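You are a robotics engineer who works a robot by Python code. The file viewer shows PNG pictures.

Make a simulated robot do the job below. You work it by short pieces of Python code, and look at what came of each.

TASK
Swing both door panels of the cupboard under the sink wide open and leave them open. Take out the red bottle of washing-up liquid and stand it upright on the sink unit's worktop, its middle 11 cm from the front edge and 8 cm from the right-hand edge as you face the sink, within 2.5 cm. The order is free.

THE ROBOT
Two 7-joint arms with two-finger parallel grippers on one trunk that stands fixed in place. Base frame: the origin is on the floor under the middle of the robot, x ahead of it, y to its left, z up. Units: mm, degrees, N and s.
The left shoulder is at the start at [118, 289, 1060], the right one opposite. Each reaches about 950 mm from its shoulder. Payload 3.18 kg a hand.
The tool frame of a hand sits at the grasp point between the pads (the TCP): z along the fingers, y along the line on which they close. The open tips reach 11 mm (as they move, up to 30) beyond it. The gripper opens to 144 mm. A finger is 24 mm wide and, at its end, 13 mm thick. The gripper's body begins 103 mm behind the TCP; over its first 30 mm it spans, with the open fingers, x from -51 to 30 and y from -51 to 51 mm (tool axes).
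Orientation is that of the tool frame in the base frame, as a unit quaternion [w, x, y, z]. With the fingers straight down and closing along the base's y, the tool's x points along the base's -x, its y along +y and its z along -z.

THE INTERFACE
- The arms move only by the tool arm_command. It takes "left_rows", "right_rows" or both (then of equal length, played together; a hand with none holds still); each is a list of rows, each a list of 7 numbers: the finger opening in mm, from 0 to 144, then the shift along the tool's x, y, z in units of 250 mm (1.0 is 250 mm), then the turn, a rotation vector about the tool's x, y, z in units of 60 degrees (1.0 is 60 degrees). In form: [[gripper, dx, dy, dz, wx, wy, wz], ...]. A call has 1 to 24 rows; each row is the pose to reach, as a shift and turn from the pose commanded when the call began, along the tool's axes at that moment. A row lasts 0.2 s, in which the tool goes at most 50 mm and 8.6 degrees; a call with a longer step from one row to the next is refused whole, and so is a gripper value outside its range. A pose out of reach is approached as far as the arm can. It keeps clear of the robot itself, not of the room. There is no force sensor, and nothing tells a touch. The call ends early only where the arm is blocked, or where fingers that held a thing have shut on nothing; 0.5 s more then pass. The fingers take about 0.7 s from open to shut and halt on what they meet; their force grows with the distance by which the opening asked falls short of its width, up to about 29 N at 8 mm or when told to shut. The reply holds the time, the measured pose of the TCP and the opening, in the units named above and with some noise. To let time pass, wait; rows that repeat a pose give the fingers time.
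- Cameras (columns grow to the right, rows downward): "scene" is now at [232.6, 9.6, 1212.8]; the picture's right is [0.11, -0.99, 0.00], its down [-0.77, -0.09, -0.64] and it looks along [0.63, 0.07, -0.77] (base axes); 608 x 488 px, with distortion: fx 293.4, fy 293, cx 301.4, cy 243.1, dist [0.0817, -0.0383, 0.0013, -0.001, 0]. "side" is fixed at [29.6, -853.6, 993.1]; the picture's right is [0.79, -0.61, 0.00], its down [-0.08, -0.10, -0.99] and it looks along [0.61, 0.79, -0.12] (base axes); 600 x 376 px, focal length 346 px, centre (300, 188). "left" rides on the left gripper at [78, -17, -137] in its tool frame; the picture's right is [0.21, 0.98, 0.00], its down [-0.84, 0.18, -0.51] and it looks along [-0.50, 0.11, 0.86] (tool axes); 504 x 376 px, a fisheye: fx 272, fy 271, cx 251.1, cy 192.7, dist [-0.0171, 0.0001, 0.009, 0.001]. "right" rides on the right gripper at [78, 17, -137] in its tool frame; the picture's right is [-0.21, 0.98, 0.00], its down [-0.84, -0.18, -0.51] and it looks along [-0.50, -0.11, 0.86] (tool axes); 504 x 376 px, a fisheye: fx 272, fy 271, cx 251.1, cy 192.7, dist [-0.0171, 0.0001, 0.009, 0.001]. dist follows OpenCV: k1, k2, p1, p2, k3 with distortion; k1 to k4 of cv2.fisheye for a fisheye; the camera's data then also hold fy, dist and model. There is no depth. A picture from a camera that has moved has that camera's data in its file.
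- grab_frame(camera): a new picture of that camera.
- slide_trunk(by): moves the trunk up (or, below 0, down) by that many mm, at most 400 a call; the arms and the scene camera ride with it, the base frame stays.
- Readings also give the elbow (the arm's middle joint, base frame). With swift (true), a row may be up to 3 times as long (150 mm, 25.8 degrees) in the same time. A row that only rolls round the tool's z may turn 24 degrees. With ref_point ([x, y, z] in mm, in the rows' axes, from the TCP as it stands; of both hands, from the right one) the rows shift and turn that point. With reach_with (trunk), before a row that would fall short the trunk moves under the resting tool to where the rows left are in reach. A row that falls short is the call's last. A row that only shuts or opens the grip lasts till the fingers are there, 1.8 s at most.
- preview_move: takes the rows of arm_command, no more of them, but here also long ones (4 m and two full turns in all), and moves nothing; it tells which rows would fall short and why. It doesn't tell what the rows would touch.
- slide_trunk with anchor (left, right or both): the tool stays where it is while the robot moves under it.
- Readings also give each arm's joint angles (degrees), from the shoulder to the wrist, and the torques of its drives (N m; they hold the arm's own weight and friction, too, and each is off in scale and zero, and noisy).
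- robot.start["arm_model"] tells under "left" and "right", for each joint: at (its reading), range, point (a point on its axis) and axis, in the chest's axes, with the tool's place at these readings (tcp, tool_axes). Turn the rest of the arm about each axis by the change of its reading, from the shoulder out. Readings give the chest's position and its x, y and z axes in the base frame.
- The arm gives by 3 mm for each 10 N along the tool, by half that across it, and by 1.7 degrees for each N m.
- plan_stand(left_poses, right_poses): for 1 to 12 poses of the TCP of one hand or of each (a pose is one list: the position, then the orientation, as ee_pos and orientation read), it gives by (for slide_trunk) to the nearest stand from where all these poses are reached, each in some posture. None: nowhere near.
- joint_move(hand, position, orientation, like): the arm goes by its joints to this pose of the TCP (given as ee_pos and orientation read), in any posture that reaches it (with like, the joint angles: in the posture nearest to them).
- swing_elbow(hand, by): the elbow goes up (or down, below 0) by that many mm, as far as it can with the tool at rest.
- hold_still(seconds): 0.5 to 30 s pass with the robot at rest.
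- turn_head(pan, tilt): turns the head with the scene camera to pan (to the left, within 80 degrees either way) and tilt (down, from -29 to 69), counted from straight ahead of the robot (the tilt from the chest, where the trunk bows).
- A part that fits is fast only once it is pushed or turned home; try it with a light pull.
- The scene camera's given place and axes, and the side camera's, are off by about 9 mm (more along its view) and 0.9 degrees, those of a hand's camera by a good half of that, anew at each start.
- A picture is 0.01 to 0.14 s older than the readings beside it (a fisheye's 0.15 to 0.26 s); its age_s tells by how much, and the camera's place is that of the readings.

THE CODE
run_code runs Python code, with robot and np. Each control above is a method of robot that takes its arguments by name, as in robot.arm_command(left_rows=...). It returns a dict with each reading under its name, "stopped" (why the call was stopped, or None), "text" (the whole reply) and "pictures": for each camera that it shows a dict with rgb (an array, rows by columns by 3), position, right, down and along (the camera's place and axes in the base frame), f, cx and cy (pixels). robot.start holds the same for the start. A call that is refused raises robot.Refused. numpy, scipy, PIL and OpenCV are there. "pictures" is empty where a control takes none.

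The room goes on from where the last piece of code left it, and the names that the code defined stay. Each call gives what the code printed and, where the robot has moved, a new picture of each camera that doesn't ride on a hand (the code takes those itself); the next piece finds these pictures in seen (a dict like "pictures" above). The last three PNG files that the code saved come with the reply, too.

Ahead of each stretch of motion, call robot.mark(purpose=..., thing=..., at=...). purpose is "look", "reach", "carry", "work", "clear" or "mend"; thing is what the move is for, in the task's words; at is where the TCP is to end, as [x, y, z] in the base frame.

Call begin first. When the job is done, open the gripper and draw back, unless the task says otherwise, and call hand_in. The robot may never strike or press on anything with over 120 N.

Request:
begin()

```text
The code runs in /workdir/runs/start0.
clock: 0.0
left_ee_pos: [374.0, 188.6, 1167.2]
left_orientation: [0.001, 0.0, 1.0, -0.001]
left_gripper_width: 143.8
left_joint angles: [153.2, 38.8, -76.7, 110.5, -97.6, 144.5, -151.3]
left_joint torques: [11.2, -2.96, 8.26, -7.89, -0.02, 0.07, -0.02]
left_elbow: [333.5, 491.4, 1275.5]
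right_ee_pos: [397.0, -133.8, 1171.6]
right_orientation: [-0.001, 0.0, 1.0, -0.001]
right_gripper_width: 143.4
right_joint angles: [153.9, 29.8, -80.3, 103.6, -95.0, 138.2, -147.3]
right_joint torques: [19.35, -0.96, 7.33, -4.71, 0.01, -0.06, -0.06]
right_elbow: [349.9, -441.5, 1295.9]
trunk travel left (down, up): [-145.0, 224.0]
chest position: [100.2, -0.9, 1065.7]
chest axes: [[0.9437, -0.0004, -0.3307], [0.0004, 1.0, 0.0], [0.3307, -0.0001, 0.9437]]
head pan, tilt: [6.5, 50.5]
at 0 s; pictures: scene, side
```

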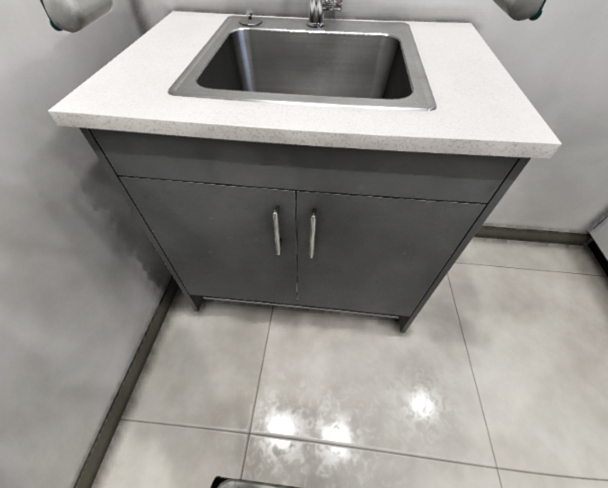

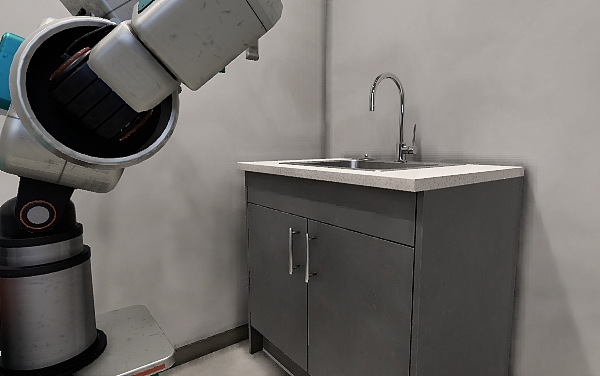

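```python
import json, cv2
from PIL import Image
s=robot.start
print(s.keys())
for k,v in s.items():
    if k not in('pictures','text'): print(k,v)
for c,p in s['pictures'].items():
    print(c,{k:v for k,v in p.items() if k!='rgb'})
def big(p,name,k=2,box=None):
    im=Image.fromarray(np.asarray(p['rgb']).astype(np.uint8))
    if box: im=im.crop(box)
    im.resize((im.width*k,im.height*k),Image.LANCZOS).save(name)
big(s['pictures']['scene'],'a.png',2)
big(s['pictures']['side'],'b.png',3,(220,50,560,376))
print([m for m in dir(robot) if not m.startswith('_')])
```

```text
dict_keys(['stopped', 'text', 'clock', 'left_ee_pos', 'left_orientation', 'left_gripper_width', 'left_joint angles', 'left_joint torques', 'left_elbow', 'right_ee_pos', 'right_orientation', 'right_gripper_width', 'right_joint angles', 'right_joint torques', 'right_elbow', 'trunk travel left (down, up)', 'chest position', 'chest axes', 'head pan, tilt', 'pictures', 'arm_model'])
stopped None
clock 0.0
left_ee_pos [374.0, 188.6, 1167.2]
left_orientation [0.001, 0.0, 1.0, -0.001]
left_gripper_width 143.8
left_joint angles [153.2, 38.8, -76.7, 110.5, -97.6, 144.5, -151.3]
left_joint torques [11.2, -2.96, 8.26, -7.89, -0.02, 0.07, -0.02]
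left_elbow [333.5, 491.4, 1275.5]
right_ee_pos [397.0, -133.8, 1171.6]
right_orientation [-0.001, 0.0, 1.0, -0.001]
right_gripper_width 143.4
right_joint angles [153.9, 29.8, -80.3, 103.6, -95.0, 138.2, -147.3]
right_joint torques [19.35, -0.96, 7.33, -4.71, 0.01, -0.06, -0.06]
right_elbow [349.9, -441.5, 1295.9]
trunk travel left (down, up) [-145.0, 224.0]
chest position [100.2, -0.9, 1065.7]
chest axes [[0.9437, -0.0004, -0.3307], [0.0004, 1.0, 0.0], [0.3307, -0.0001, 0.9437]]
head pan, tilt [6.5, 50.5]
arm_model {'left': {'at': [153.16, 38.79, -76.73, 110.53, -97.56, 144.48, -151.33], 'range': [[-66.0, 170.0], [-23.0, 147.0], [-147.0, 147.0], [2.0, 144.0], [-164.0, 164.0], [-164.0, 164.0], [-172.0, 172.0]], 'point': [[20.0, 215.6, 0.0], [20.0, 288.6, 0.0], [58.4, 357.0, 76.0], [150.3, 492.9, 273.4], [155.2, 402.9, 339.9], [142.1, 190.4, 422.7], [160.3, 190.3, 370.8]], 'axis': [[0.0, -1.0, 0.0], [-0.8923, 0.0, 0.4515], [-0.3519, -0.6264, -0.6955], [0.9334, -0.1789, -0.3111], [0.0574, 0.9302, -0.3626], [0.2264, 0.7608, 0.6082], [-0.3302, 0.0012, 0.9439]], 'slides': [False, False, False, False, False, False, False], 'tcp': [225.0, 190.1, 185.8], 'tool_axes': [[-0.9439, -0.0011, -0.3302], [-0.0006, 1.0, -0.0015], [0.3302, -0.0012, -0.9439]]}, 'right': {'at': [153.92, 29.84, -80.27, 103.58, -95.04, 138.16, -147.33], 'range': [[-66.0, 170.0], [-23.0, 147.0], [-147.0, 147.0], [2.0, 144.0], [-164.0, 164.0], [-164.0, 164.0], [-172.0, 172.0]], 'point': [[20.0, -215.6, 0.0], [20.0, -288.6, 0.0], [61.7, -342.9, 85.1], [160.8, -443.0, 299.7], [169.9, -349.9, 361.3], [163.7, -133.3, 433.8], [181.8, -133.3, 381.9]], 'axis': [[0.0, -1.0, 0.0], [0.8981, 0.0, -0.4397], [0.3814, -0.4976, 0.779], [-0.9222, -0.1466, 0.3578], [-0.0275, 0.9479, 0.3175], [-0.2763, 0.7293, -0.6259], [0.3295,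 0.0003, -0.9441]], 'slides': [False, False, False, False, False, False, False], 'tcp': [246.4, -133.3, 196.8], 'tool_axes': [[-0.9441, 0.0004, -0.3295], [0.0003, 1.0, 0.0005], [0.3295, 0.0003, -0.9441]]}}
scene {'position': array([ 232.6,    9.6, 1212.8]), 'right': array([ 0.1137, -0.9935,  0.    ]), 'down': array([-0.7664, -0.0877, -0.6363]), 'along': array([ 0.6322,  0.0723, -0.7714]), 'f': 293.4, 'cx': 301.4, 'cy': 243.1, 'fy': 293.0, 'dist': array([ 0.0817, -0.0383,  0.0013, -0.001 ,  0.    ]), 'model': 'radial', 'age_s': 0.042}
right {'position': array([ 319.7, -117. , 1306.9]), 'right': array([2.094e-01, 9.778e-01, 4.000e-04]), 'down': array([ 0.8435, -0.1809,  0.5058]), 'along': array([ 0.4947, -0.1056, -0.8627]), 'f': 272.0, 'cx': 251.1, 'cy': 192.7, 'fy': 271.0, 'dist': array([-0.0171,  0.0001,  0.009 ,  0.001 ]), 'model': 'fisheye', 'age_s': 0.188}
left {'position': array([ 294.7,  172.8, 1303.8]), 'right': array([-2.074e-01,  9.782e-01,  2.000e-04]), 'down': array([0.8425, 0.1784, 0.5083]), 'along': array([ 0.4971,  0.1055, -0.8612]), 'f': 272.0, 'cx': 251.1, 'cy': 192.7, 'fy': 271.0, 'dist': array([-0.0171,  0.0001,  0.009 ,  0.001 ]), 'model': 'fisheye', 'age_s': 0.213}
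side {'position': array([  29.6, -853.6,  993.1]), 'right': array([ 0.7922, -0.6103,  0.    ]), 'down': array([-0.0762, -0.0989, -0.9922]), 'along': array([ 0.6055,  0.7859, -0.1249]), 'f': 346.3, 'cx': 300.0, 'cy': 188.0, 'age_s': 0.068}
['Refused', 'start']
at 0 s; pictures: a.png, b.png
```

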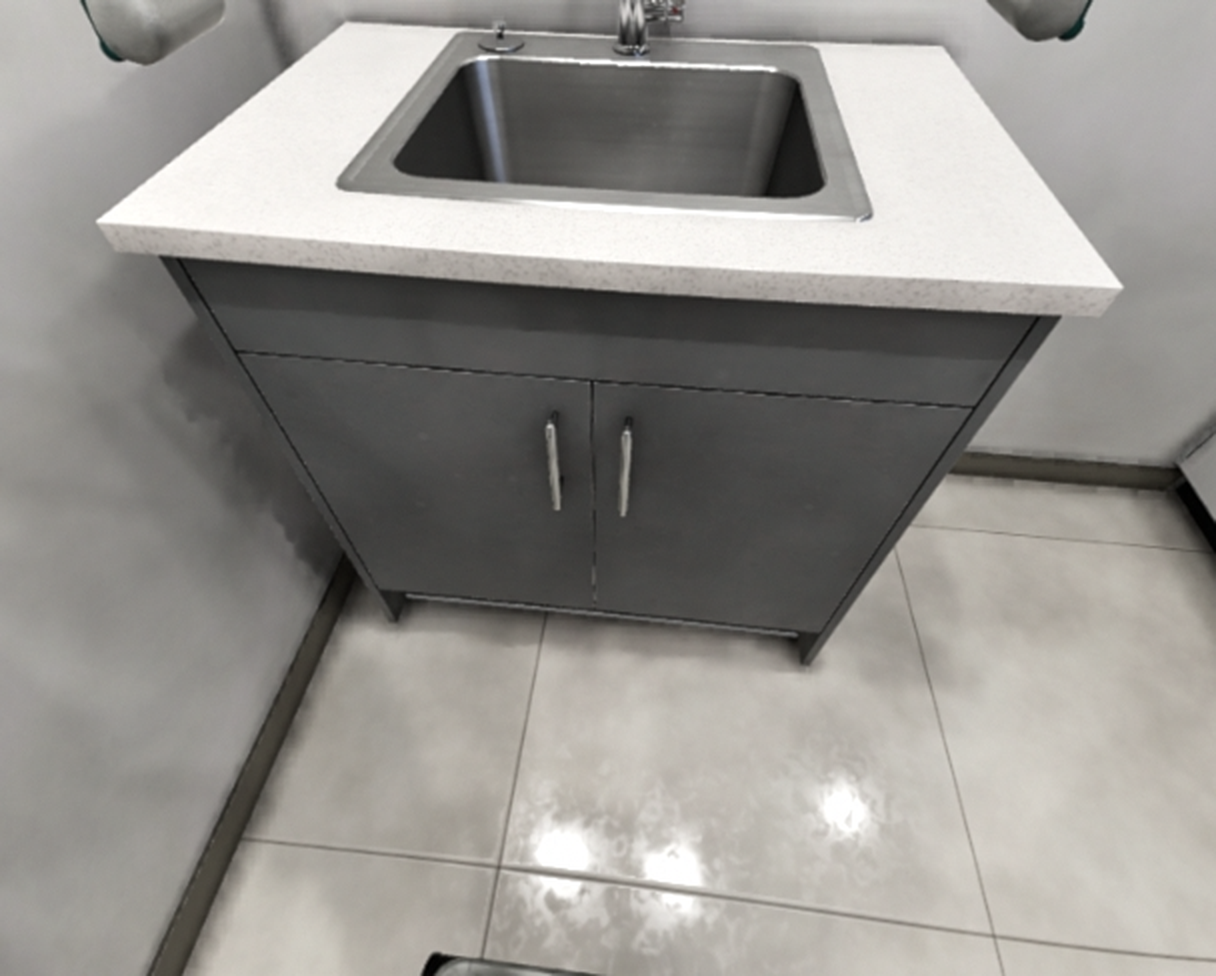

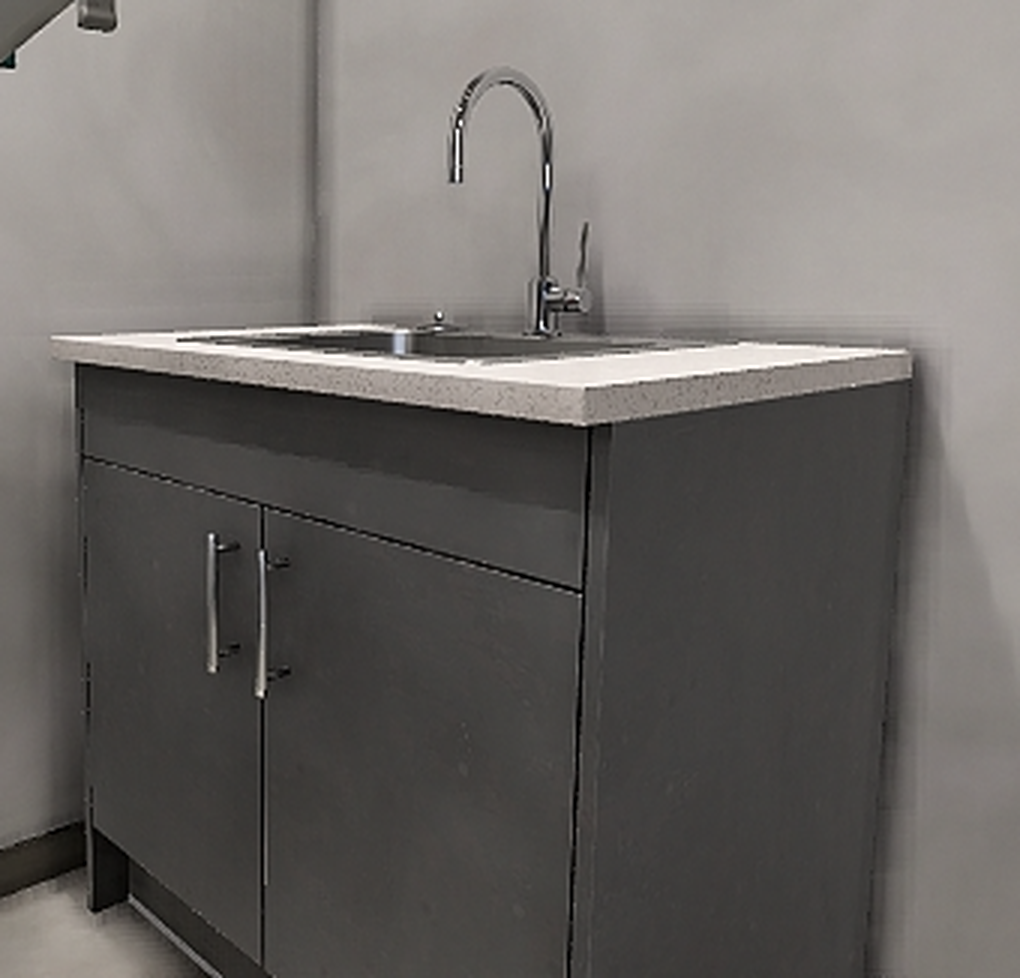

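```python
from scipy.spatial.transform import Rotation as R
def ray(p,u,v):
    K=np.array([[p['f'],0,p['cx']],[0,p.get('fy',p['f']),p['cy']],[0,0,1.]])
    pt=np.array([[[u,v]]],float)
    if p.get('model')=='fisheye': n=cv2.fisheye.undistortPoints(pt,K,np.array(p['dist'],float))[0,0]
    elif 'dist' in p: n=cv2.undistortPointsIter(pt,K,np.array(p['dist'],float),None,None,(3,100,1e-9))[0,0]
    else: n=np.array([(u-p['cx'])/p['f'],(v-p['cy'])/p['f']])
    d=n[0]*np.array(p['right'])+n[1]*np.array(p['down'])+np.array(p['along'])
    return np.array(p['position'],float),d/np.linalg.norm(d)
def proj(p,X):
    X=np.atleast_2d(np.array(X,float))-p['position']
    c=np.stack([X@p['right'],X@p['down'],X@p['along']],1)
    K=np.array([[p['f'],0,p['cx']],[0,p.get('fy',p['f']),p['cy']],[0,0,1.]])
    if p.get('model')=='fisheye': return cv2.fisheye.projectPoints(c[None],np.zeros(3),np.zeros(3),K,np.array(p['dist'],float))[0][0]
    return cv2.projectPoints(c,np.zeros(3),np.zeros(3),K,np.array(p.get('dist',np.zeros(5)),float))[0][:,0]
def tri(*rays):
    A=np.zeros((3,3));b=np.zeros(3)
    for o,d in rays:
        M=np.eye(3)-np.outer(d,d);A+=M;b+=M@o
    X=np.linalg.solve(A,b)
    return X.round(1),[round(float(np.linalg.norm(np.cross(X-o,d))),1) for o,d in rays]
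def hit(r,ax,val):
    o,d=r; return (o+d*(val-o[ax])/d[ax]).round(1)
S0=s['pictures']['scene'];D0=s['pictures']['side']
def sd(x,y): return (220+(x+.5)/3-.5,50+(y+.5)/3-.5)
def sc(x,y): return ((x+.5)/2-.5,(y+.5)/2-.5)
pts={'FLtop':((97,221),(52,337)),'FRtop':((1123,287),(585,388)),'FRbot':((1101,316),(585,426)),'BRtop':((943,46),(909,350)),
'Lh_top':((550,425),(212,534)),'Lh_bot':((557,510),(212,672)),'Rh_top':((627,432),(262,550)),'Rh_bot':((623,516),(260,697)),
'gap_top':((593,381),(263,507)),'Ldoor_tl':((238,352),(83,457)),'Rdoor_tr':((973,408),(582,592)),'Lfoot':((394,622),(93,912))}
for k,(a,b) in pts.items(): print(k,tri(ray(S0,*sc(*a)),ray(D0,*sd(*b))))
print('feet',hit(ray(S0,*sc(394,622)),2,0),hit(ray(S0,*sc(808,666)),2,0))
print('wall',hit(ray(S0,*sc(240,840)),2,0),hit(ray(S0,*sc(355,580)),2,0),hit(ray(S0,*sc(960,475)),2,0),hit(ray(S0,*sc(1170,490)),2,0))
big(s['pictures']['left'],'a.png',2)
big(s['pictures']['right'],'b.png',2)
```

```text
FLtop (array([767.6, 578.8, 912. ]), [2.1, 2.1])
FRtop (array([ 740.7, -376.6,  916.6]), [4.8, 4.8])
FRbot (array([ 741.8, -377.6,  886.8]), [5.2, 5.2])
BRtop (array([1380.5, -373.2,  922.8]), [5.7, 5.7])
Lh_top (array([748.2, 135.8, 695.2]), [0.4, 0.4])
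Lh_bot (array([747.5, 137.1, 521.6]), [0.5, 0.5])
Rh_top (array([747.3,  39. , 695.3]), [0.1, 0.1])
Rh_bot (array([745.7,  39.5, 522.5]), [0.5, 0.5])
gap_top (array([789.9,  87.2, 732.8]), [2.8, 2.8])
Ldoor_tl (array([798.4, 542.5, 729.5]), [0.5, 0.5])
Rdoor_tr (array([ 784. , -352.5,  736.4]), [3.4, 3.4])
Lfoot (array([803. , 553.2, -28.9]), [3.7, 3.7])
feet [786.  541.2   0. ] [ 787.5 -362.7    0. ]
wall [361.7 660.9  -0. ] [880.  667.1   0. ] [1375.7 -816.4    0. ] [ 1383.3 -1324.1     0. ]
at 0 s; pictures: a.png, b.png
```

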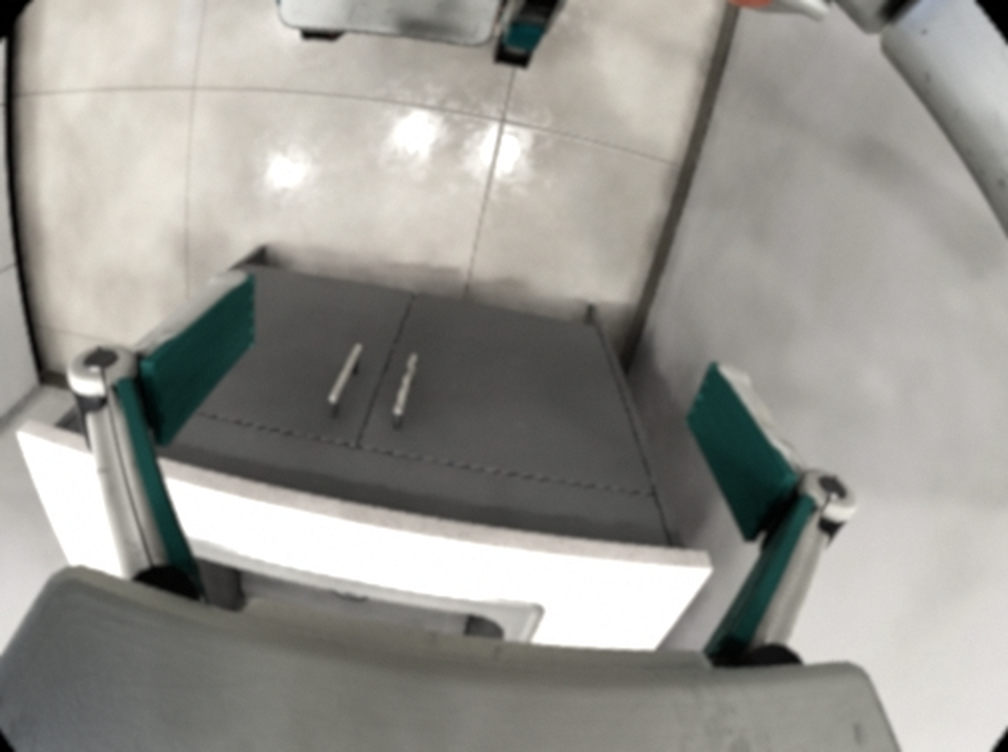

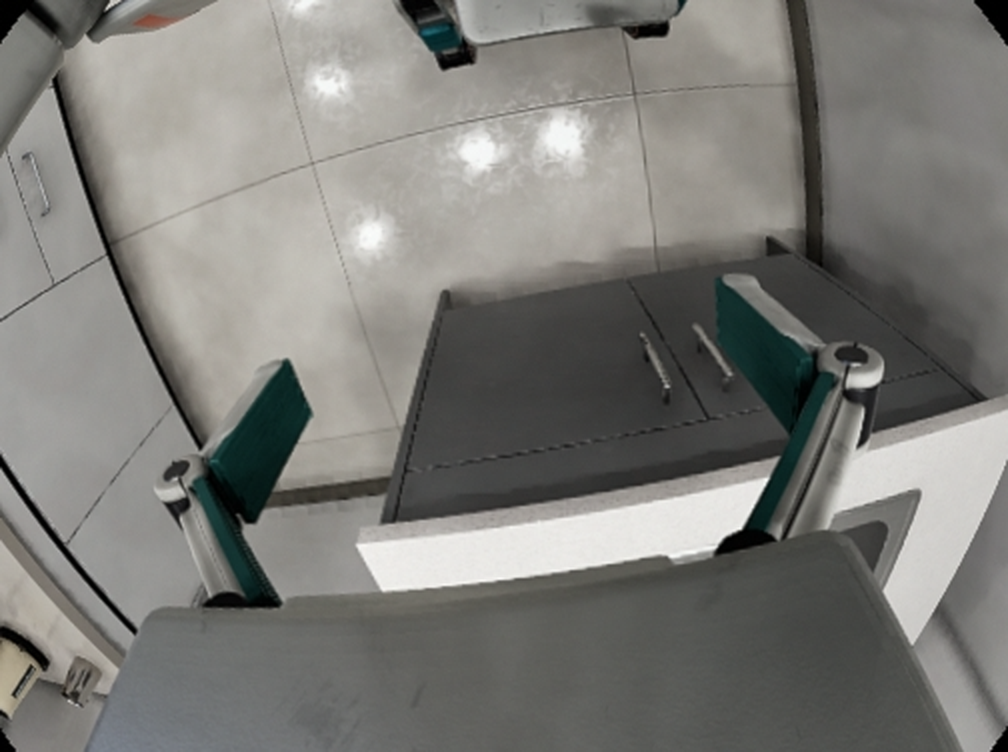

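```python
from PIL import ImageDraw
L0=s['pictures']['left'];R0=s['pictures']['right']
def tiles(items,name,h=14,k=10,cols=5):
    W=2*h*k; rows=(len(items)+cols-1)//cols
    out=Image.new('RGB',(W*cols,W*rows))
    for i,(lab,p,(u,v)) in enumerate(items):
        M=np.array([[k,0,W/2-k*u],[0,k,W/2-k*v]],float)
        im=Image.fromarray(cv2.warpAffine(np.asarray(p['rgb']).astype(np.uint8),M,(W,W),flags=cv2.INTER_CUBIC))
        d=ImageDraw.Draw(im); c=W/2
        d.ellipse([c-2,c-2,c+2,c+2],fill=(255,0,0)); d.text((3,3),f'{lab} {u:.1f},{v:.1f}',fill=(255,255,0)); d.rectangle([0,0,W-1,W-1],outline=(0,0,255))
        out.paste(im,((i%cols)*W,(i//cols)*W))
    out.save(name)
obs={'S':{k:sc(*a) for k,(a,b) in pts.items()},'D':{k:sd(*b) for k,(a,b) in pts.items()}}
obs['S'].update(Rfoot=sc(807,666),gap_bot=sc(594,609),BLtop=sc(346,22))
obs['L']={k:sc(*v) for k,v in dict(FLtop=(711,569),FRtop=(17,433),FRbot=(27,418),gap_top=(359,446),gap_bot=(414,294),Ldoor_tl=(652,494),Lfoot=(591,305),Rfoot=(266,246),Lh_top=(398,413),Lh_bot=(414,355),Rh_top=(333,402),Rh_bot=(359,346)).items()}
obs['R']={k:sc(*v) for k,v in dict(FRtop=(357,544),FRbot=(360,527),gap_top=(708,418),gap_bot=(628,279),Rdoor_tr=(406,471),Rfoot=(445,290),Lfoot=(769,237),Rh_top=(667,392),Rh_bot=(643,334),Lh_top=(731,377),Lh_bot=(695,325),Ldoor_tl=(938,370)).items()}
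cams={'S':S0,'D':D0,'L':L0,'R':R0}
tiles([(k,S0,v) for k,v in obs['S'].items()],'a.png')
tiles([(k,D0,v) for k,v in obs['D'].items()],'b.png')
tiles([(c+k,cams[c],v) for c in 'LR' for k,v in obs[c].items()],'c.png')
```

```text
at 0 s; pictures: a.png, b.png, c.png
```

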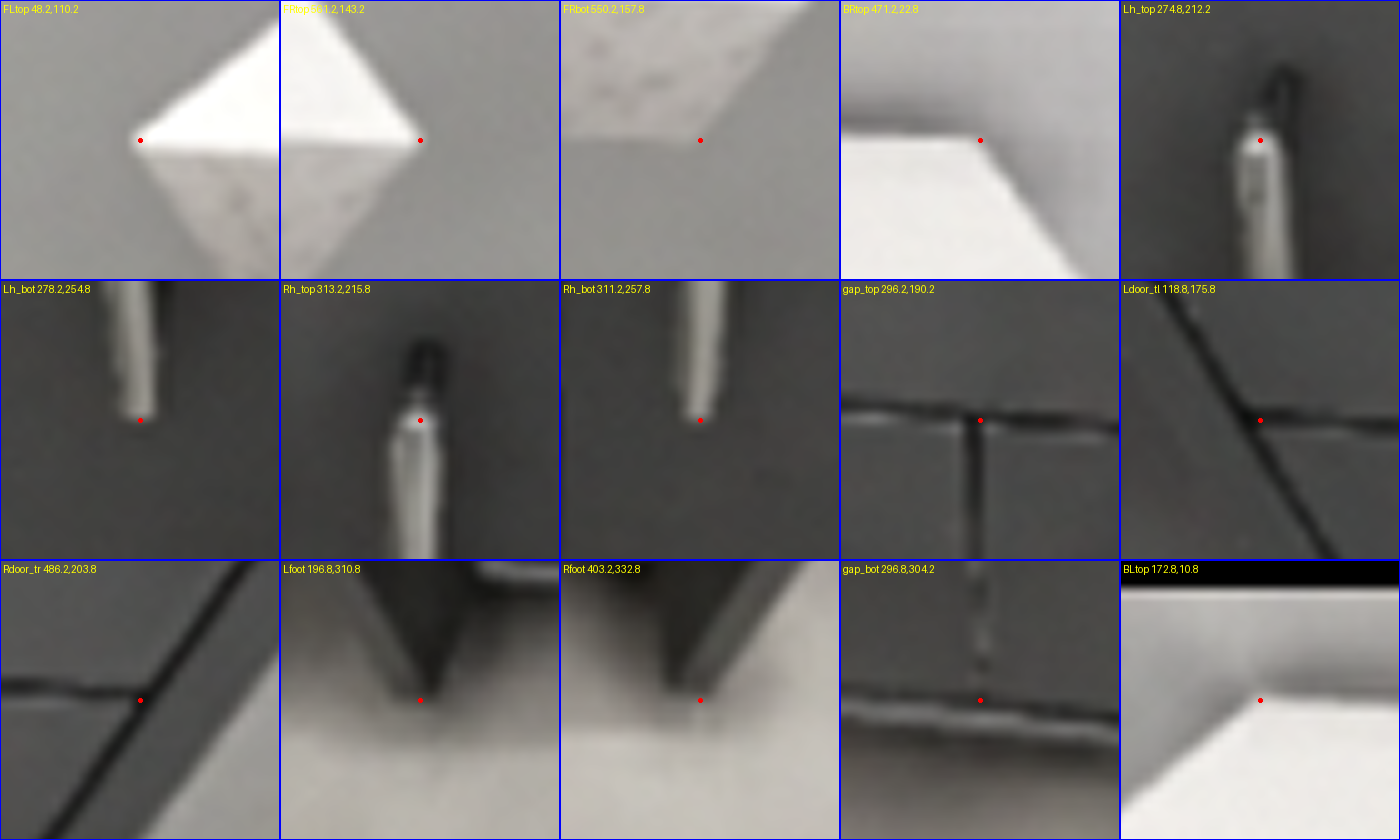

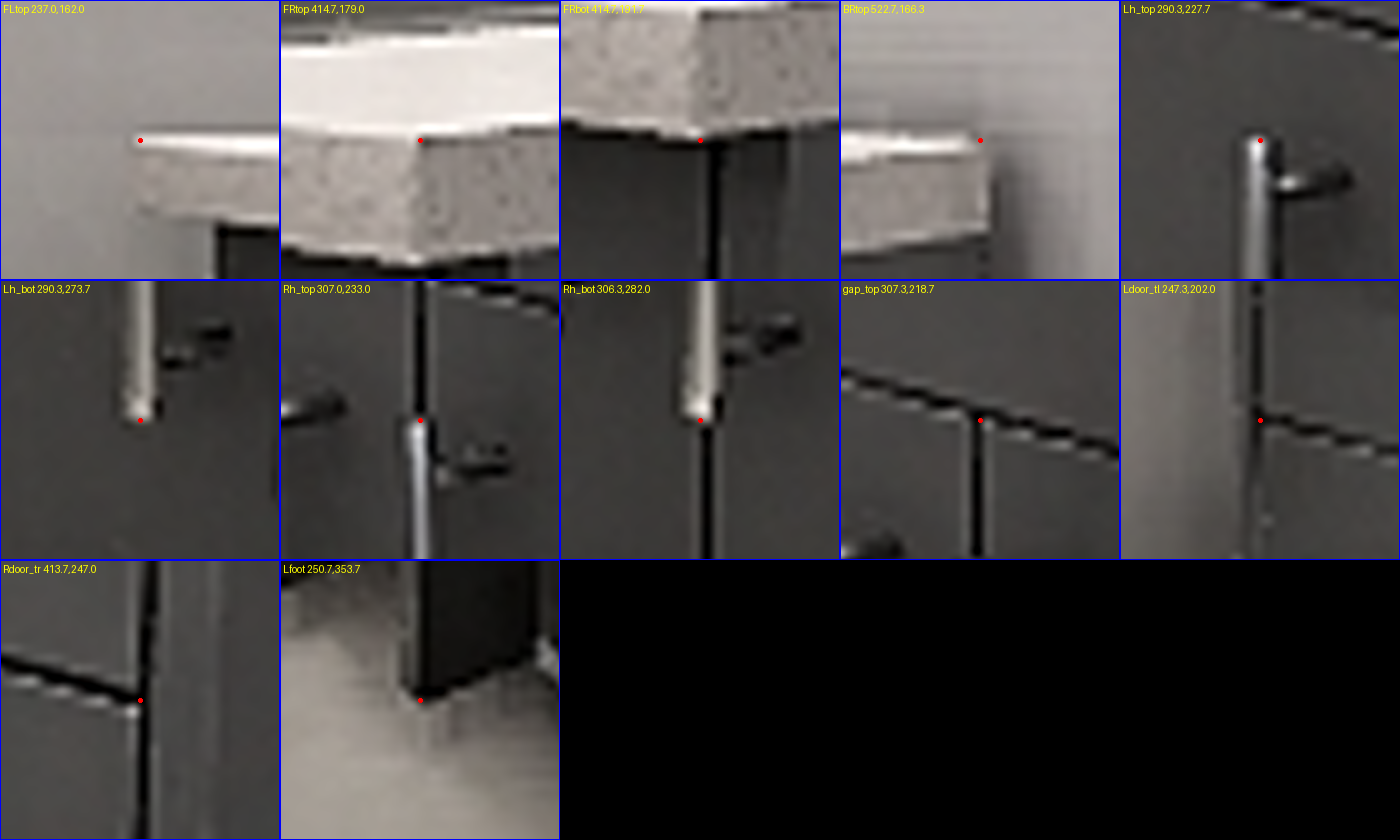

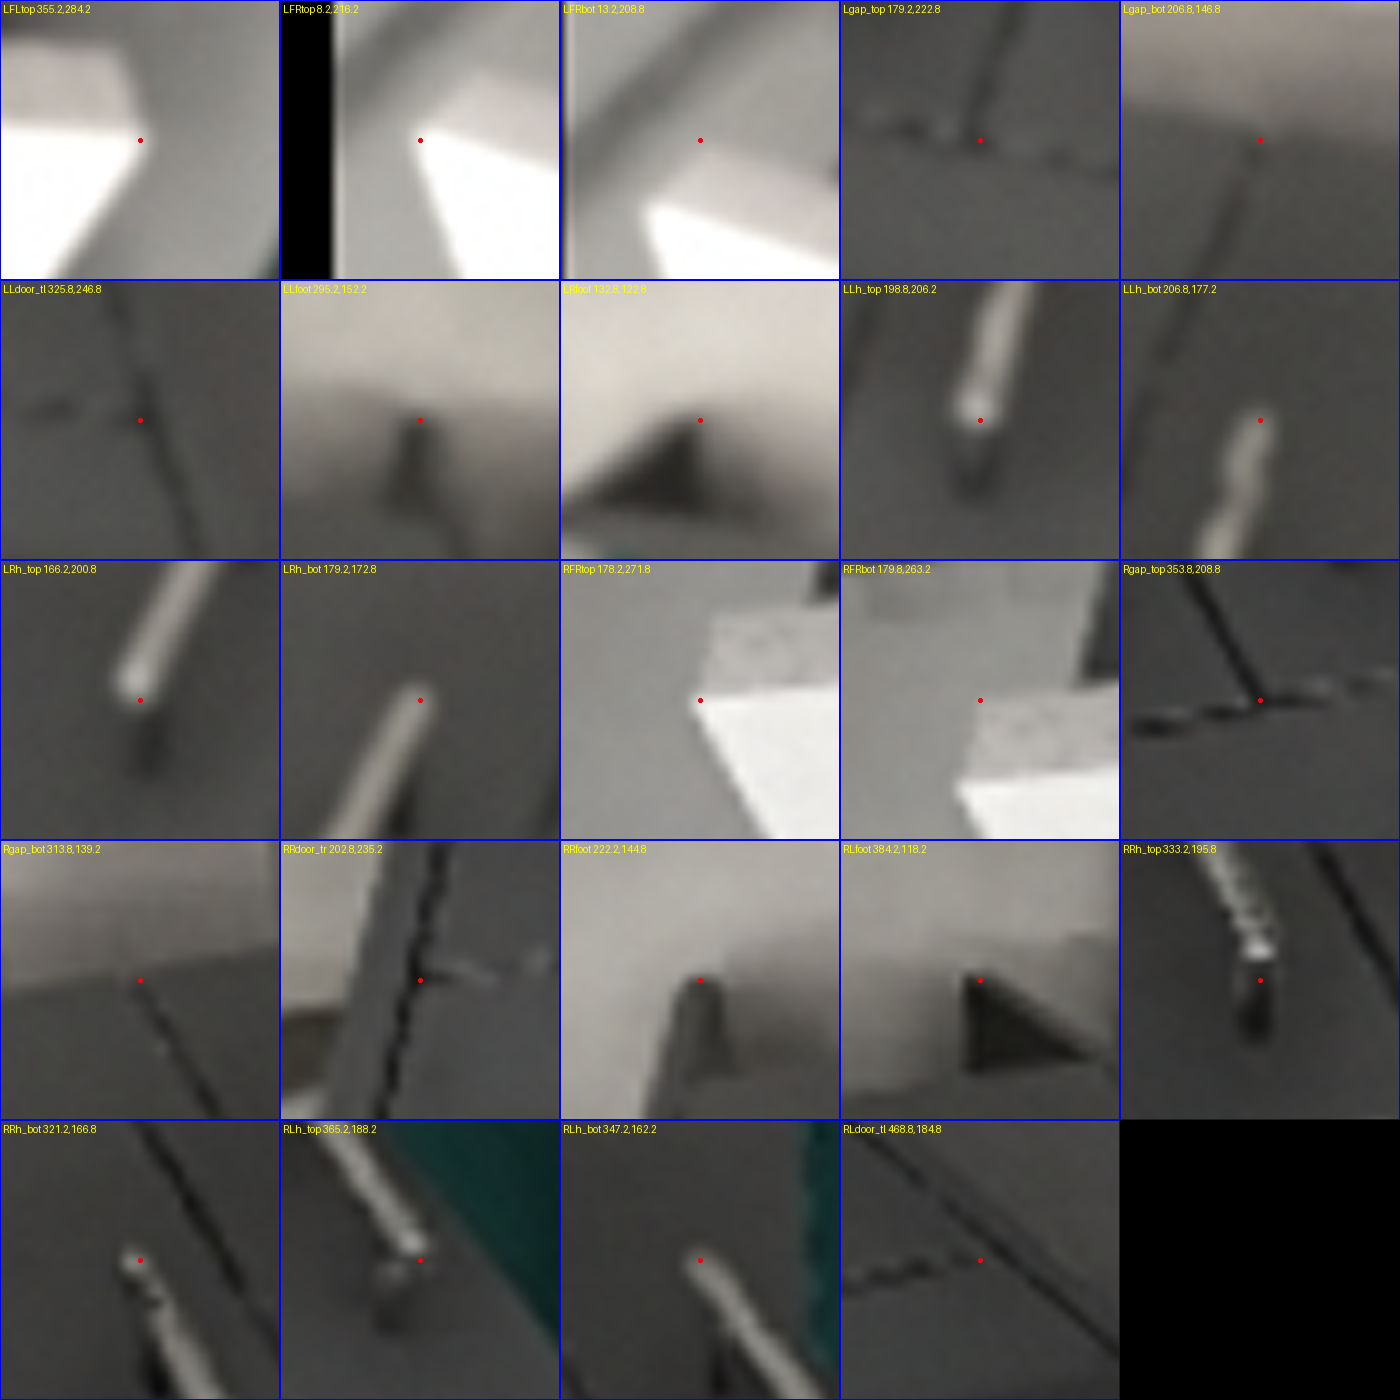

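```python
from scipy.optimize import least_squares
obs['S'].update(FLtop=(47.8,110.6),FRtop=(561.4,143.7),FRbot=(549.8,157.9),BRtop=(471.1,22.4),Lh_top=(274.4,212.2),Rh_top=(313,215.8),gap_top=(295.5,189.5),Ldoor_tl=(117.4,175.1),Rdoor_tr=(486.8,203.3),Lfoot=(198.3,310.6),Rfoot=(400.3,331.6),gap_bot=(296.9,304.2))
obs['D'].update(FRtop=(414.2,178.7),FRbot=(414.2,191.6),BRtop=(523.3,166.8),gap_top=(307,218.1),Ldoor_tl=(246.9,201.6),Rdoor_tr=(414.1,246.9),Lh_top=(290.3,227.9),Rh_top=(307,233.4))
obs['L'].update(FLtop=(355.7,283.9),FRtop=(8,215.2),FRbot=(13.4,209.2),gap_top=(178,223.1),gap_bot=(206.6,145.8),Ldoor_tl=(326.8,247.2),Lfoot=(293.8,152.2),Rfoot=(132.6,122.6),Lh_top=(198.4,205.3),Lh_bot=(206.6,176.7),Rh_top=(165.6,198.8),Rh_bot=(179,171.9))
obs['R'].update(FRtop=(177.6,271.8),FRbot=(179.6,263.5),gap_top=(353.8,209.1),gap_bot=(313.1,138.8),Rdoor_tr=(202.6,234.8),Rfoot=(223.7,144.6),Lfoot=(382.7,117.8),Rh_top=(333,192.7),Rh_bot=(320.4,166.2),Lh_top=(364.4,186.5),Lh_bot=(346.8,161.9),Ldoor_tl=(470.5,183.8))
def model(m):
    x0,y0,yaw,wd,zt,zb,ho,hy,hzt,hzb,ov,ww,wz,wt,dep=m
    P=dict(gap_top=(0,0,zt),gap_bot=(0,0,zb),Ldoor_tl=(0,wd,zt),Rdoor_tr=(0,-wd,zt),Lfoot=(0,wd+1,0),Rfoot=(0,-wd-1,0),
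      Lh_top=(-ho,hy,hzt),Lh_bot=(-ho,hy,hzb),Rh_top=(-ho,-hy,hzt),Rh_bot=(-ho,-hy,hzb),
      FLtop=(-ov,ww,wz),FRtop=(-ov,-ww,wz),FRbot=(-ov,-ww,wz-wt),BRtop=(dep,-ww,wz),BLtop=(dep,ww,wz))
    Rz=R.from_euler('z',yaw,degrees=True)
    return {k:Rz.apply(v)+[x0,y0,0] for k,v in P.items()}
def corr(p,e):
    q=dict(p); A=np.array([p['right'],p['down'],p['along']]).T
    q['position']=p['position']+A@e[:3]
    A2=A@R.from_rotvec(np.radians(e[3:])).as_matrix()
    q['right'],q['down'],q['along']=A2.T
    return q
views=[(c,cams[c],obs[c]) for c in 'SDLR']
m0=np.array([787,88,0,445,733,100,40,48,695,522,35,478,915,30,600.])
def fit():
    def res(x):
        P=model(x[:15]); r=[]
        E={c:x[15+6*i:21+6*i] for i,c in enumerate('SDLR')}
        for c,p,o in views:
            ks=list(o); r+=list(((proj(corr(p,E[c]),[P[k] for k in ks])-np.array([o[k] for k in ks]))/0.6).ravel())
        for c in 'SDLR':
            k=1 if c in 'SD' else .6
            r+=list(E[c]/(k*np.array([4.5,4.5,7,.52,.52,.52])))
        return np.array(r)
    f=least_squares(res,np.r_[m0,np.zeros(24)],loss='soft_l1',f_scale=2)
    sdv=np.sqrt(np.diag(np.linalg.inv(f.jac.T@f.jac)))
    for n,a,b in zip('x0 y0 yaw wd zt zb ho hy hzt hzb ov ww wz wt dep'.split(),f.x,sdv): print(n,round(a,1),'+-',round(b,1),end='; ')
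    print('\nrms',np.sqrt(np.mean(f.fun**2)),'max',abs(f.fun).max())
    E={c:f.x[15+6*i:21+6*i] for i,c in enumerate('SDLR')}
    print({c:e.round(2) for c,e in E.items()})
    return f.x[:15],E
M,E=fit()
print({k:v.round(0) for k,v in model(M).items()})
Sc=corr(S0,E['S']);Dc=corr(D0,E['D']);Lc=corr(L0,E['L']);Rc=corr(R0,E['R'])
print('wall',hit(ray(Sc,*sc(240,840)),2,0),hit(ray(Sc,*sc(355,580)),2,0),hit(ray(Sc,*sc(182,975)),2,0))
print('wall corner',hit(ray(Dc,326,100),0,M[0]+M[14]))
print('base',tri(ray(Lc,*sc(485,45)),ray(Rc,*sc(668,20))),tri(ray(Lc,*sc(284,24)),ray(Rc,*sc(470,44))),hit(ray(Sc,*sc(450,962)),2,250))
```

```text
x0 765.2 +- 3.0; y0 74.4 +- 2.6; yaw -0.1 +- 0.2; wd 429.2 +- 1.4; zt 729.7 +- 2.0; zb 150.6 +- 4.4; ho 41.8 +- 1.2; hy 46.7 +- 0.5; hzt 690.6 +- 2.2; hzb 521.5 +- 2.3; ov 39.8 +- 1.3; ww 450.3 +- 1.6; wz 905.7 +- 2.3; wt 28.5 +- 0.9; dep 579.4 +- 3.9; 
rms 0.6241213268144087 max 2.461062121915723
{'S': array([ 2.94,  9.68, 17.23, -0.79,  0.54,  0.16]), 'D': array([-3.09,  2.58,  0.35, -0.31, -0.3 ,  0.12]), 'L': array([ 1.26,  1.77,  2.69, -0.23,  0.23, -0.05]), 'R': array([-1.14,  1.73, -9.63, -0.21, -0.01, -0.22])}
{'gap_top': array([765.,  74., 730.]), 'gap_bot': array([765.,  74., 151.]), 'Ldoor_tl': array([766., 504., 730.]), 'Rdoor_tr': array([ 765., -355.,  730.]), 'Lfoot': array([766., 505.,   0.]), 'Rfoot': array([ 765., -356.,    0.]), 'Lh_top': array([723., 121., 691.]), 'Lh_bot': array([723., 121., 522.]), 'Rh_top': array([723.,  28., 691.]), 'Rh_bot': array([723.,  28., 522.]), 'FLtop': array([726., 525., 906.]), 'FRtop': array([ 725., -376.,  906.]), 'FRbot': array([ 725., -376.,  877.]), 'BRtop': array([1344., -376.,  906.]), 'BLtop': array([1345.,  524.,  906.])}
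wall [352.4 635.3   0. ] [856.3 633.8   0. ] [175.1 635.3   0. ]
wall corner [1344.6  635.2 1225.3]
base (array([230.8, 137.9, 520.1]), [2.6, 2.6]) (array([ 230.8, -145.3,  543.8]), [0.9, 0.9]) [230.5 188.5 250. ]
at 0 s; pictures: none, as the robot has not moved
```

```python
AM=s['arm_model']
def fk(h,q,ch):
    m=AM[h]; Rm=np.eye(3); t=np.zeros(3); P=[]
    for i in range(7):
        p=np.array(m['point'][i]); a=np.array(m['axis'][i]); a=a/np.linalg.norm(a)
        P.append(Rm@p+t)
        Ri=cv2.Rodrigues(a*np.radians(q[i]-m['at'][i]))[0]
        t=Rm@(p-Ri@p)+t; Rm=Rm@Ri
    P.append(Rm@np.array(m['tcp'])+t)
    C,A=ch
    return np.array(P)@A.T+C, A@Rm@np.array(m['tool_axes']).T
def chest(r): return np.array(r['chest position']),np.array(r['chest axes']).T
ch0=chest(s)
def ori(yaw,pitch,up=True):
    y,p=np.radians([yaw,pitch])
    z=np.array([np.cos(y)*np.cos(p),np.sin(y)*np.cos(p),-np.sin(p)])
    yy=np.array([-np.sin(y),np.cos(y),0])*(-1 if up else 1)
    return np.stack([np.cross(yy,z),yy,z],1)
def quat(Rm): 
    q=R.from_matrix(Rm).as_quat(); return [float(q[3]),*map(float,q[:3])]
def mat(q): return R.from_quat([*q[1:],q[0]]).as_matrix()
def ik(h,pos,Rm,q0,ch,w=0.02):
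    rg=np.array(AM[h]['range']); q0=np.clip(q0,rg[:,0]+1,rg[:,1]-1)
    def f(q):
        P,T=fk(h,q,ch); return np.r_[P[-1]-pos,300*cv2.Rodrigues(T@Rm.T)[0].ravel(),w*(q-q0)]
    r=least_squares(f,q0,bounds=(rg[:,0],rg[:,1]),diff_step=1e-4,max_nfev=60)
    return r.x,np.linalg.norm(r.fun[:6])
np.set_printoptions(suppress=True,linewidth=200,precision=1)
for h in('left','right'):
    P,T=fk(h,s[h+'_joint angles'],ch0); print(P,T)
    print('zero',fk(h,np.zeros(7),(np.zeros(3),np.eye(3))))
r=robot.preview_move(left_rows=[[60,-0.5,0,1.0,0,-0.5,0]])
print(r)
```

```text
[[ 119.2  214.7 1059.1]
 [ 119.2  287.7 1059.1]
 [ 180.5  356.1 1118.1]
 [ 332.5  492.  1274.1]
 [ 359.   402.  1335.4]
 [ 373.9  189.6 1418. ]
 [ 374.   189.4 1363. ]
 [ 374.1  189.1 1167.1]] [[-1. -0.  0.]
 [-0.  1. -0.]
 [-0. -0. -1.]]
zero (array([[  20. ,  215.6,    0. ],
       [  20. ,  288.6,    0. ],
       [  20.1,  288.6, -109.2],
       [  51.3,  288.5, -364. ],
       [  20. ,  288.5, -471.5],
       [  20. ,  288.5, -700. ],
       [  20. ,  288.5, -755. ],
       [  19.9,  288.6, -951. ]]), array([[-1.,  0.,  0.],
       [ 0.,  1.,  0.],
       [-0.,  0., -1.]]))
[[ 119.  -216.5 1059.1]
 [ 119.  -289.5 1059.1]
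 [ 186.5 -343.8 1125.6]
 [ 351.1 -443.8 1295.3]
 [ 380.  -350.6 1350.3]
 [ 398.2 -133.9 1420.6]
 [ 398.  -134.  1365.6]
 [ 397.4 -134.3 1169.6]] [[-1.  0. -0.]
 [ 0.  1. -0.]
 [ 0. -0. -1.]]
zero (array([[  20. , -215.6,    0. ],
       [  20. , -288.6,    0. ],
       [  20. , -288.5, -109.2],
       [  51.2, -288.6, -364. ],
       [  19.9, -288.7, -471.6],
       [  20. , -288.7, -700.1],
       [  20. , -288.7, -755. ],
       [  20. , -288.8, -951.1]]), array([[-1.,  0., -0.],
       [ 0.,  1., -0.],
       [ 0.,  0., -1.]]))
{'stopped': None, 'text': 'every row is in reach', 'every row is in reach': '', 'pictures': {}}
at 0 s; pictures: scene, side
```

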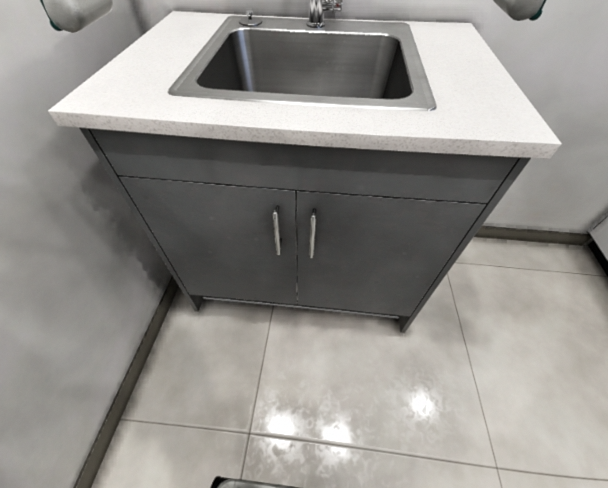

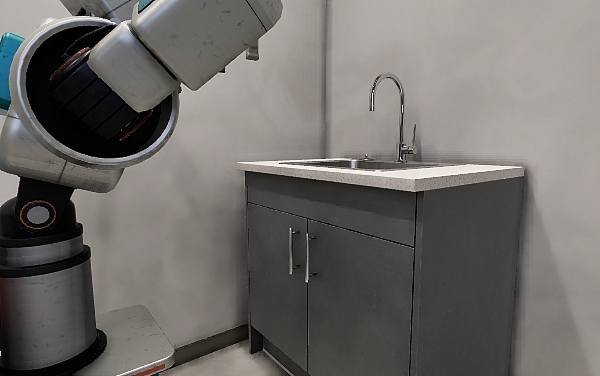

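```python
from scipy.spatial.transform import Slerp
HG={'left':np.array([768,502.]),'right':np.array([768,-353.])}
HB={'left':np.array([723,121.]),'right':np.array([723,28.])}
SG={'left':-1,'right':1}
def bar(h,a,z=610):
    c,sn=np.cos(np.radians(SG[h]*a)),np.sin(np.radians(SG[h]*a)); d=HB[h]-HG[h]
    return np.r_[HG[h]+[c*d[0]-sn*d[1],sn*d[0]+c*d[1]],z]
def lin(p0,R0_,p1,R1,n):
    sl=Slerp([0,1],R.from_matrix([R0_,R1]))
    return [(np.array(p0)+(np.array(p1)-p0)*t,sl(t).as_matrix()) for t in np.linspace(0,1,n+1)[1:]]
def sim(h,poses,q,ch,every=2):
    q=np.array(q,float)
    for i,(p,Rm) in enumerate(poses):
        q,e=ik(h,p,Rm,q,ch); P,_=fk(h,q,ch)
        if (every and i%every==every-1) or i==len(poses)-1: print(p.round(0),'q',q.round(0),'elb',P[3].round(0),'wr',P[5].round(0),'err',round(e,1))
    return q
for up in(False,True):
  for pitch in (20,40):
    h='left'; print('---',up,pitch)
    R1=ori(-15,pitch,up)
    q=sim(h,lin(np.array(s[h+'_ee_pos']),mat(s[h+'_orientation']),bar(h,0)-100*R1[:,2],R1,16),s[h+'_joint angles'],ch0,4)
    q=sim(h,[(bar(h,a)-15*ori(-15+a/9,pitch,up)[:,2],ori(-15+a/9,pitch,up)) for a in range(0,91,5)],q,ch0,3)
```

```text
--- False 20
[ 439.  178. 1036.] q [ 137.   44.  -75.  132. -111.  121. -133.] elb [ 365.  519. 1199.] wr [ 364.  190. 1276.] err 0.0
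[503. 167. 906.] q [ 131.   45.  -99.  144. -140.   97. -114.] elb [ 380.  525. 1155.] wr [ 372.  190. 1115.] err 9.9
[568. 156. 775.] q [ 147.   13. -146.  136. -164.   67.  -61.] elb [ 420.  349. 1257.] wr [404. 161. 977.] err 58.2
[632. 145. 644.] q [ 126.   -3. -147.  109. -164.   74.  -64.] elb [ 473.  250. 1140.] wr [467.  76. 851.] err 157.1
[644. 138. 615.] q [ 121.   -3. -147.  102. -164.   72.  -66.] elb [ 480.  251. 1105.] wr [487.  71. 820.] err 157.3
[552. 179. 615.] q [ 126.  -15. -147.  121. -164.   95.  -54.] elb [ 459.  178. 1135.] wr [355.  56. 838.] err 178.8
[475. 242. 615.] q [ 128.  -23. -147.  137. -164.  109.  -42.] elb [ 438.  130. 1142.] wr [261.  91. 857.] err 198.3
[416. 323. 615.] q [ 124.  -23. -147.  144. -164.  120.  -39.] elb [ 443.  130. 1118.] wr [220. 117. 865.] err 232.4
[381. 416. 615.] q [ 116.  -23. -147.  144. -164.  132.  -40.] elb [ 448.  130. 1073.] wr [192. 117. 853.] err 286.3
[370. 515. 615.] q [ 117.   -6. -147.  144. -164.  129.  -50.] elb [ 480.  234. 1084.] wr [244. 139. 862.] err 350.4
[373. 548. 615.] q [ 123.  137. -147.  116. -164.  -16. -138.] elb [-122.  549.  975.] wr [138. 592. 765.] err 55.4
--- False 40
[ 443.  177. 1044.] q [ 138.   43.  -76.  127. -109.  124. -138.] elb [ 370.  511. 1202.] wr [ 389.  186. 1289.] err 0.0
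[512. 165. 921.] q [ 123.   45.  -86.  137. -132.  107. -129.] elb [ 391.  522. 1127.] wr [ 407.  185. 1148.] err 0.0
[580. 153. 798.] q [ 107.   44. -100.  134. -164.   91. -121.] elb [ 400.  520. 1042.] wr [431. 187. 996.] err 0.0
[649. 141. 674.] q [ 122.   23. -137.  112. -164.   56.  -85.] elb [ 458.  413. 1114.] wr [511. 172. 883.] err 59.0
[646. 137. 620.] q [ 121.    9. -147.  105. -164.   54.  -70.] elb [ 479.  328. 1109.] wr [510. 140. 830.] err 70.9
[555. 178. 620.] q [ 125.   11. -147.  120. -164.   66.  -69.] elb [ 474.  340. 1129.] wr [440. 149. 853.] err 103.5
[477. 241. 620.] q [ -10.   43.   -8.  130. -164.   43. -172.] elb [ 15. 533. 809.] wr [310. 372. 774.] err 82.8
[419. 322. 620.] q [ -31.   40.    7.  135. -164.   34. -172.] elb [-73. 526. 860.] wr [234. 412. 778.] err 51.3
[383. 415. 620.] q [ -42.   37.   18.  134. -164.   28. -172.] elb [-118.  514.  897.] wr [192. 450. 781.] err 8.7
[373. 515. 620.] q [ -53.   46.   28.  126. -151.   14. -167.] elb [-105.  558.  958.] wr [182. 533. 781.] err 0.0
[376. 548. 620.] q [ -56.   50.   31.  121. -145.    9. -165.] elb [-89. 576. 978.] wr [184. 565. 781.] err 0.0
--- True 20
[ 439.  178. 1036.] q [ 127.   57.  -71.  128.  -92.  104. -100.] elb [ 329.  576. 1137.] wr [ 421.  278. 1266.] err 0.0
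[503. 167. 906.] q [ 105.   72.  -81.  140. -109.   58.  -52.] elb [ 264.  623. 1054.] wr [ 417.  324. 1082.] err 0.0
[568. 156. 775.] q [  29.   49.  -32.  136. -164.   56.  -20.] elb [188. 550. 814.] wr [397. 297. 893.] err 0.1
[632. 145. 644.] q [   6.  -23.    5.  112. -164.   42.  -63.] elb [ 72. 148. 725.] wr [403. 210. 724.] err 5.7
[644. 138. 615.] q [   8.  -23.    4.  106. -164.   36.  -60.] elb [ 82. 148. 724.] wr [415. 195. 701.] err 0.2
[552. 179. 615.] q [  -7.  -20.    4.  118. -155.   35.  -64.] elb [ -7. 166. 739.] wr [322. 229. 701.] err 0.0
[475. 242. 615.] q [ -20.   -9.    5.  125. -140.   29.  -62.] elb [-85. 232. 761.] wr [243. 285. 701.] err 0.0
[416. 323. 615.] q [ -31.    9.    8.  127. -119.   14.  -59.] elb [-137.  346.  806.] wr [183. 359. 701.] err 0.0
[381. 416. 615.] q [ -43.   37.    7.  122. -109.  -16.  -32.] elb [-120.  510.  897.] wr [147. 445. 701.] err 0.0
[370. 515. 615.] q [ -51.   51.   13.  113. -111.  -31.   -7.] elb [-81. 575. 956.] wr [136. 538. 701.] err 0.0
[373. 548. 615.] q [ -53.   54.   15.  109. -112.  -34.   -0.] elb [-67. 588. 968.] wr [138. 569. 701.] err 0.0
--- True 40
[ 443.  177. 1044.] q [129.  51. -70. 124. -97. 113. -98.] elb [ 353.  552. 1152.] wr [ 427.  250. 1283.] err 0.0
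[512. 165. 921.] q [ 110.   61.  -76.  134. -112.   81.  -50.] elb [ 323.  591. 1068.] wr [ 440.  281. 1131.] err 0.0
[580. 153. 798.] q [  84.   57.  -78.  134. -155.   69.    4.] elb [325. 576. 970.] wr [441. 260. 977.] err 0.0
[649. 141. 674.] q [ 122.   24. -137.  112. -164.   56.   94.] elb [ 458.  413. 1113.] wr [511. 172. 883.] err 59.0
[646. 137. 620.] q [ 121.    9. -147.  105. -164.   54.  110.] elb [ 479.  328. 1109.] wr [510. 140. 830.] err 71.0
[555. 178. 620.] q [ 125.   11. -147.  120. -164.   66.  111.] elb [ 474.  340. 1129.] wr [440. 149. 853.] err 103.6
[477. 241. 620.] q [ -14.  -23.   16.  132. -164.   62.  -69.] elb [-41. 153. 759.] wr [263. 299. 747.] err 39.8
[419. 322. 620.] q [ -18.  -16.   23.  138. -164.   68.  -62.] elb [-74. 202. 761.] wr [226. 355. 778.] err 4.1
[383. 415. 620.] q [ -22.   -5.   35.  135. -148.   67.  -61.] elb [-101.  273.  768.] wr [192. 440. 781.] err 0.0
[373. 515. 620.] q [ -20.    5.   46.  126. -135.   69.  -64.] elb [-95. 340. 768.] wr [182. 533. 781.] err 0.0
[376. 548. 620.] q [ -19.    8.   48.  121. -132.   70.  -66.] elb [-85. 362. 766.] wr [184. 565. 781.] err 0.0
at 0 s; pictures: none, as the robot has not moved
```

```python
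def rot(a,d): return cv2.Rodrigues(np.array(a,float)/np.linalg.norm(a)*np.radians(d))[0]
def axes0(h):
    m=AM[h];Rm=np.eye(3);out=[]
    for i in range(7):
        out.append(Rm@m['axis'][i]); Rm=Rm@rot(m['axis'][i],-m['at'][i])
    return np.array(out)
AX={h:axes0(h) for h in AM}
with np.printoptions(precision=3): print(AX)
rng=np.random.default_rng(0)
def swivel(P):
    S,El,W=P[1],P[3],P[5]; n=(W-S)/np.linalg.norm(W-S)
    o=np.array([0,np.sign(S[1]),0.]); o-=n*(o@n); o/=np.linalg.norm(o); u=np.cross(n,o)*np.sign(S[1])
    return np.degrees(np.arctan2((El-S)@u,(El-S)@o))
def iksw(h,pos,Rm,sw,ch,seeds=None,n=10):
    rg=np.array(AM[h]['range']); out=[]
    def f(q):
        P,T=fk(h,q,ch); return np.r_[P[-1]-pos,300*cv2.Rodrigues(T@Rm.T)[0].ravel(),3*((swivel(P)-sw+180)%360-180)]
    for q0 in (seeds if seeds is not None else [np.array([40+sw*.5,30,-30,100,a,b,c]) for a in(-100,0,100) for b in(-50,50) for c in(-100,100)]):
        r=least_squares(f,np.clip(q0,rg[:,0]+1,rg[:,1]-1),bounds=(rg[:,0],rg[:,1]),max_nfev=30)
        if np.linalg.norm(r.fun)<1 and not any(abs(r.x-o).max()<3 for o in out): out.append(r.x)
    return out
h='left'
print('start swivel',swivel(fk(h,s[h+'_joint angles'],ch0)[0]))
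for a,yaw in((0,-10),(40,-15),(80,-5)):
    Rm=ori(yaw,25); p=bar(h,a)-15*Rm[:,2]
    for sw in(-80,-55,-30,0,30,60):
        for q in iksw(h,p,Rm,sw,ch0): print(a,sw,q.round(0),fk(h,q,ch0)[0][3].round(0))
```

```text
{'left': array([[ 0.   , -1.   ,  0.   ],
       [ 1.   ,  0.   ,  0.   ],
       [-0.   ,  0.   ,  1.   ],
       [ 0.   , -1.   ,  0.   ],
       [-0.   ,  0.   ,  1.   ],
       [-0.   , -0.866,  0.5  ],
       [-0.   , -0.   ,  1.   ]]), 'right': array([[ 0.   , -1.   ,  0.   ],
       [-1.   ,  0.   ,  0.   ],
       [-0.   , -0.   , -1.   ],
       [-0.   , -1.   ,  0.   ],
       [-0.   , -0.   , -1.   ],
       [-0.   , -0.866, -0.5  ],
       [-0.   , -0.   , -1.   ]])}
start swivel -10.600763156656786
0 -80 [  22.   -3.  -17.   97.   -2.  -41. -158.] [164. 261. 697.]
0 -80 [ 22.  -3. -17.  97. 157.  41.   1.] [164. 261. 697.]
0 -55 [  30.   13.  -35.   97.   -8.  -48. -126.] [208. 354. 711.]
0 -55 [ 30.  13. -35.  97. 147.  48.  29.] [208. 354. 711.]
0 -30 [ 43.  26. -57.  97.  -8. -56. -98.] [272. 422. 756.]
0 -30 [ 43.  26. -57.  97. 142.  56.  52.] [272. 422. 756.]
0 0 [ 67.  32. -90.  97.  -2. -67. -67.] [359. 453. 839.]
0 0 [ 67.  32. -90.  97. 141.  67.  76.] [359. 453. 839.]
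0 30 [  90.   26. -123.   97.    7.  -75.  -39.] [434. 422. 932.]
0 30 [  90.   26. -123.   97.  145.   75.   99.] [434. 422. 932.]
40 -80 [-19.  10.  -3. 128.  27. -29. 172.] [-77. 348. 757.]
40 -55 [ -15.   31.  -17.  128.  -14.  -30. -132.] [-32. 467. 779.]
40 -55 [-15.  31. -17. 128. 151.  30.  33.] [-32. 467. 780.]
40 -30 [ -1.  50. -39. 128. -32. -45. -91.] [ 55. 555. 819.]
40 -30 [ -1.  50. -39. 128. 124.  45.  65.] [ 55. 555. 819.]
40 0 [ 41.  62. -90. 128. -30. -70. -59.] [193. 595. 876.]
40 0 [ 41.  62. -90. 128. 111.  70.  83.] [193. 595. 876.]
40 30 [  84.   50. -141.  128.  -16.  -96.  -29.] [333. 555. 931.]
40 30 [  84.   50. -141.  128.  106.   96.   93.] [333. 555. 931.]
80 -80 [-42.  24.  24. 121. -72.  12. -83.] [-152.  450.  875.]
80 -80 [-42.  24.  24. 121. 114. -12. 104.] [-152.  450.  875.]
80 -55 [ -50.   44.   15.  121. -101.  -16.  -30.] [-109.  547.  940.]
80 -55 [-50.  44.  15. 121.  71.  16. 142.] [-109.  547.  940.]
80 -30 [-57.  65.   7. 121. -77. -42. -29.] [-20. 619. 992.]
80 -30 [-57.  65.   7. 121.  81.  42. 129.] [-20. 619. 992.]
80 0 [ 22.  89. -88. 121. -57. -74. -15.] [ 122.  651. 1024.]
80 0 [ 22.  89. -88. 121.  82.  74. 124.] [ 122.  651. 1024.]
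at 0 s; pictures: none, as the robot has not moved
```

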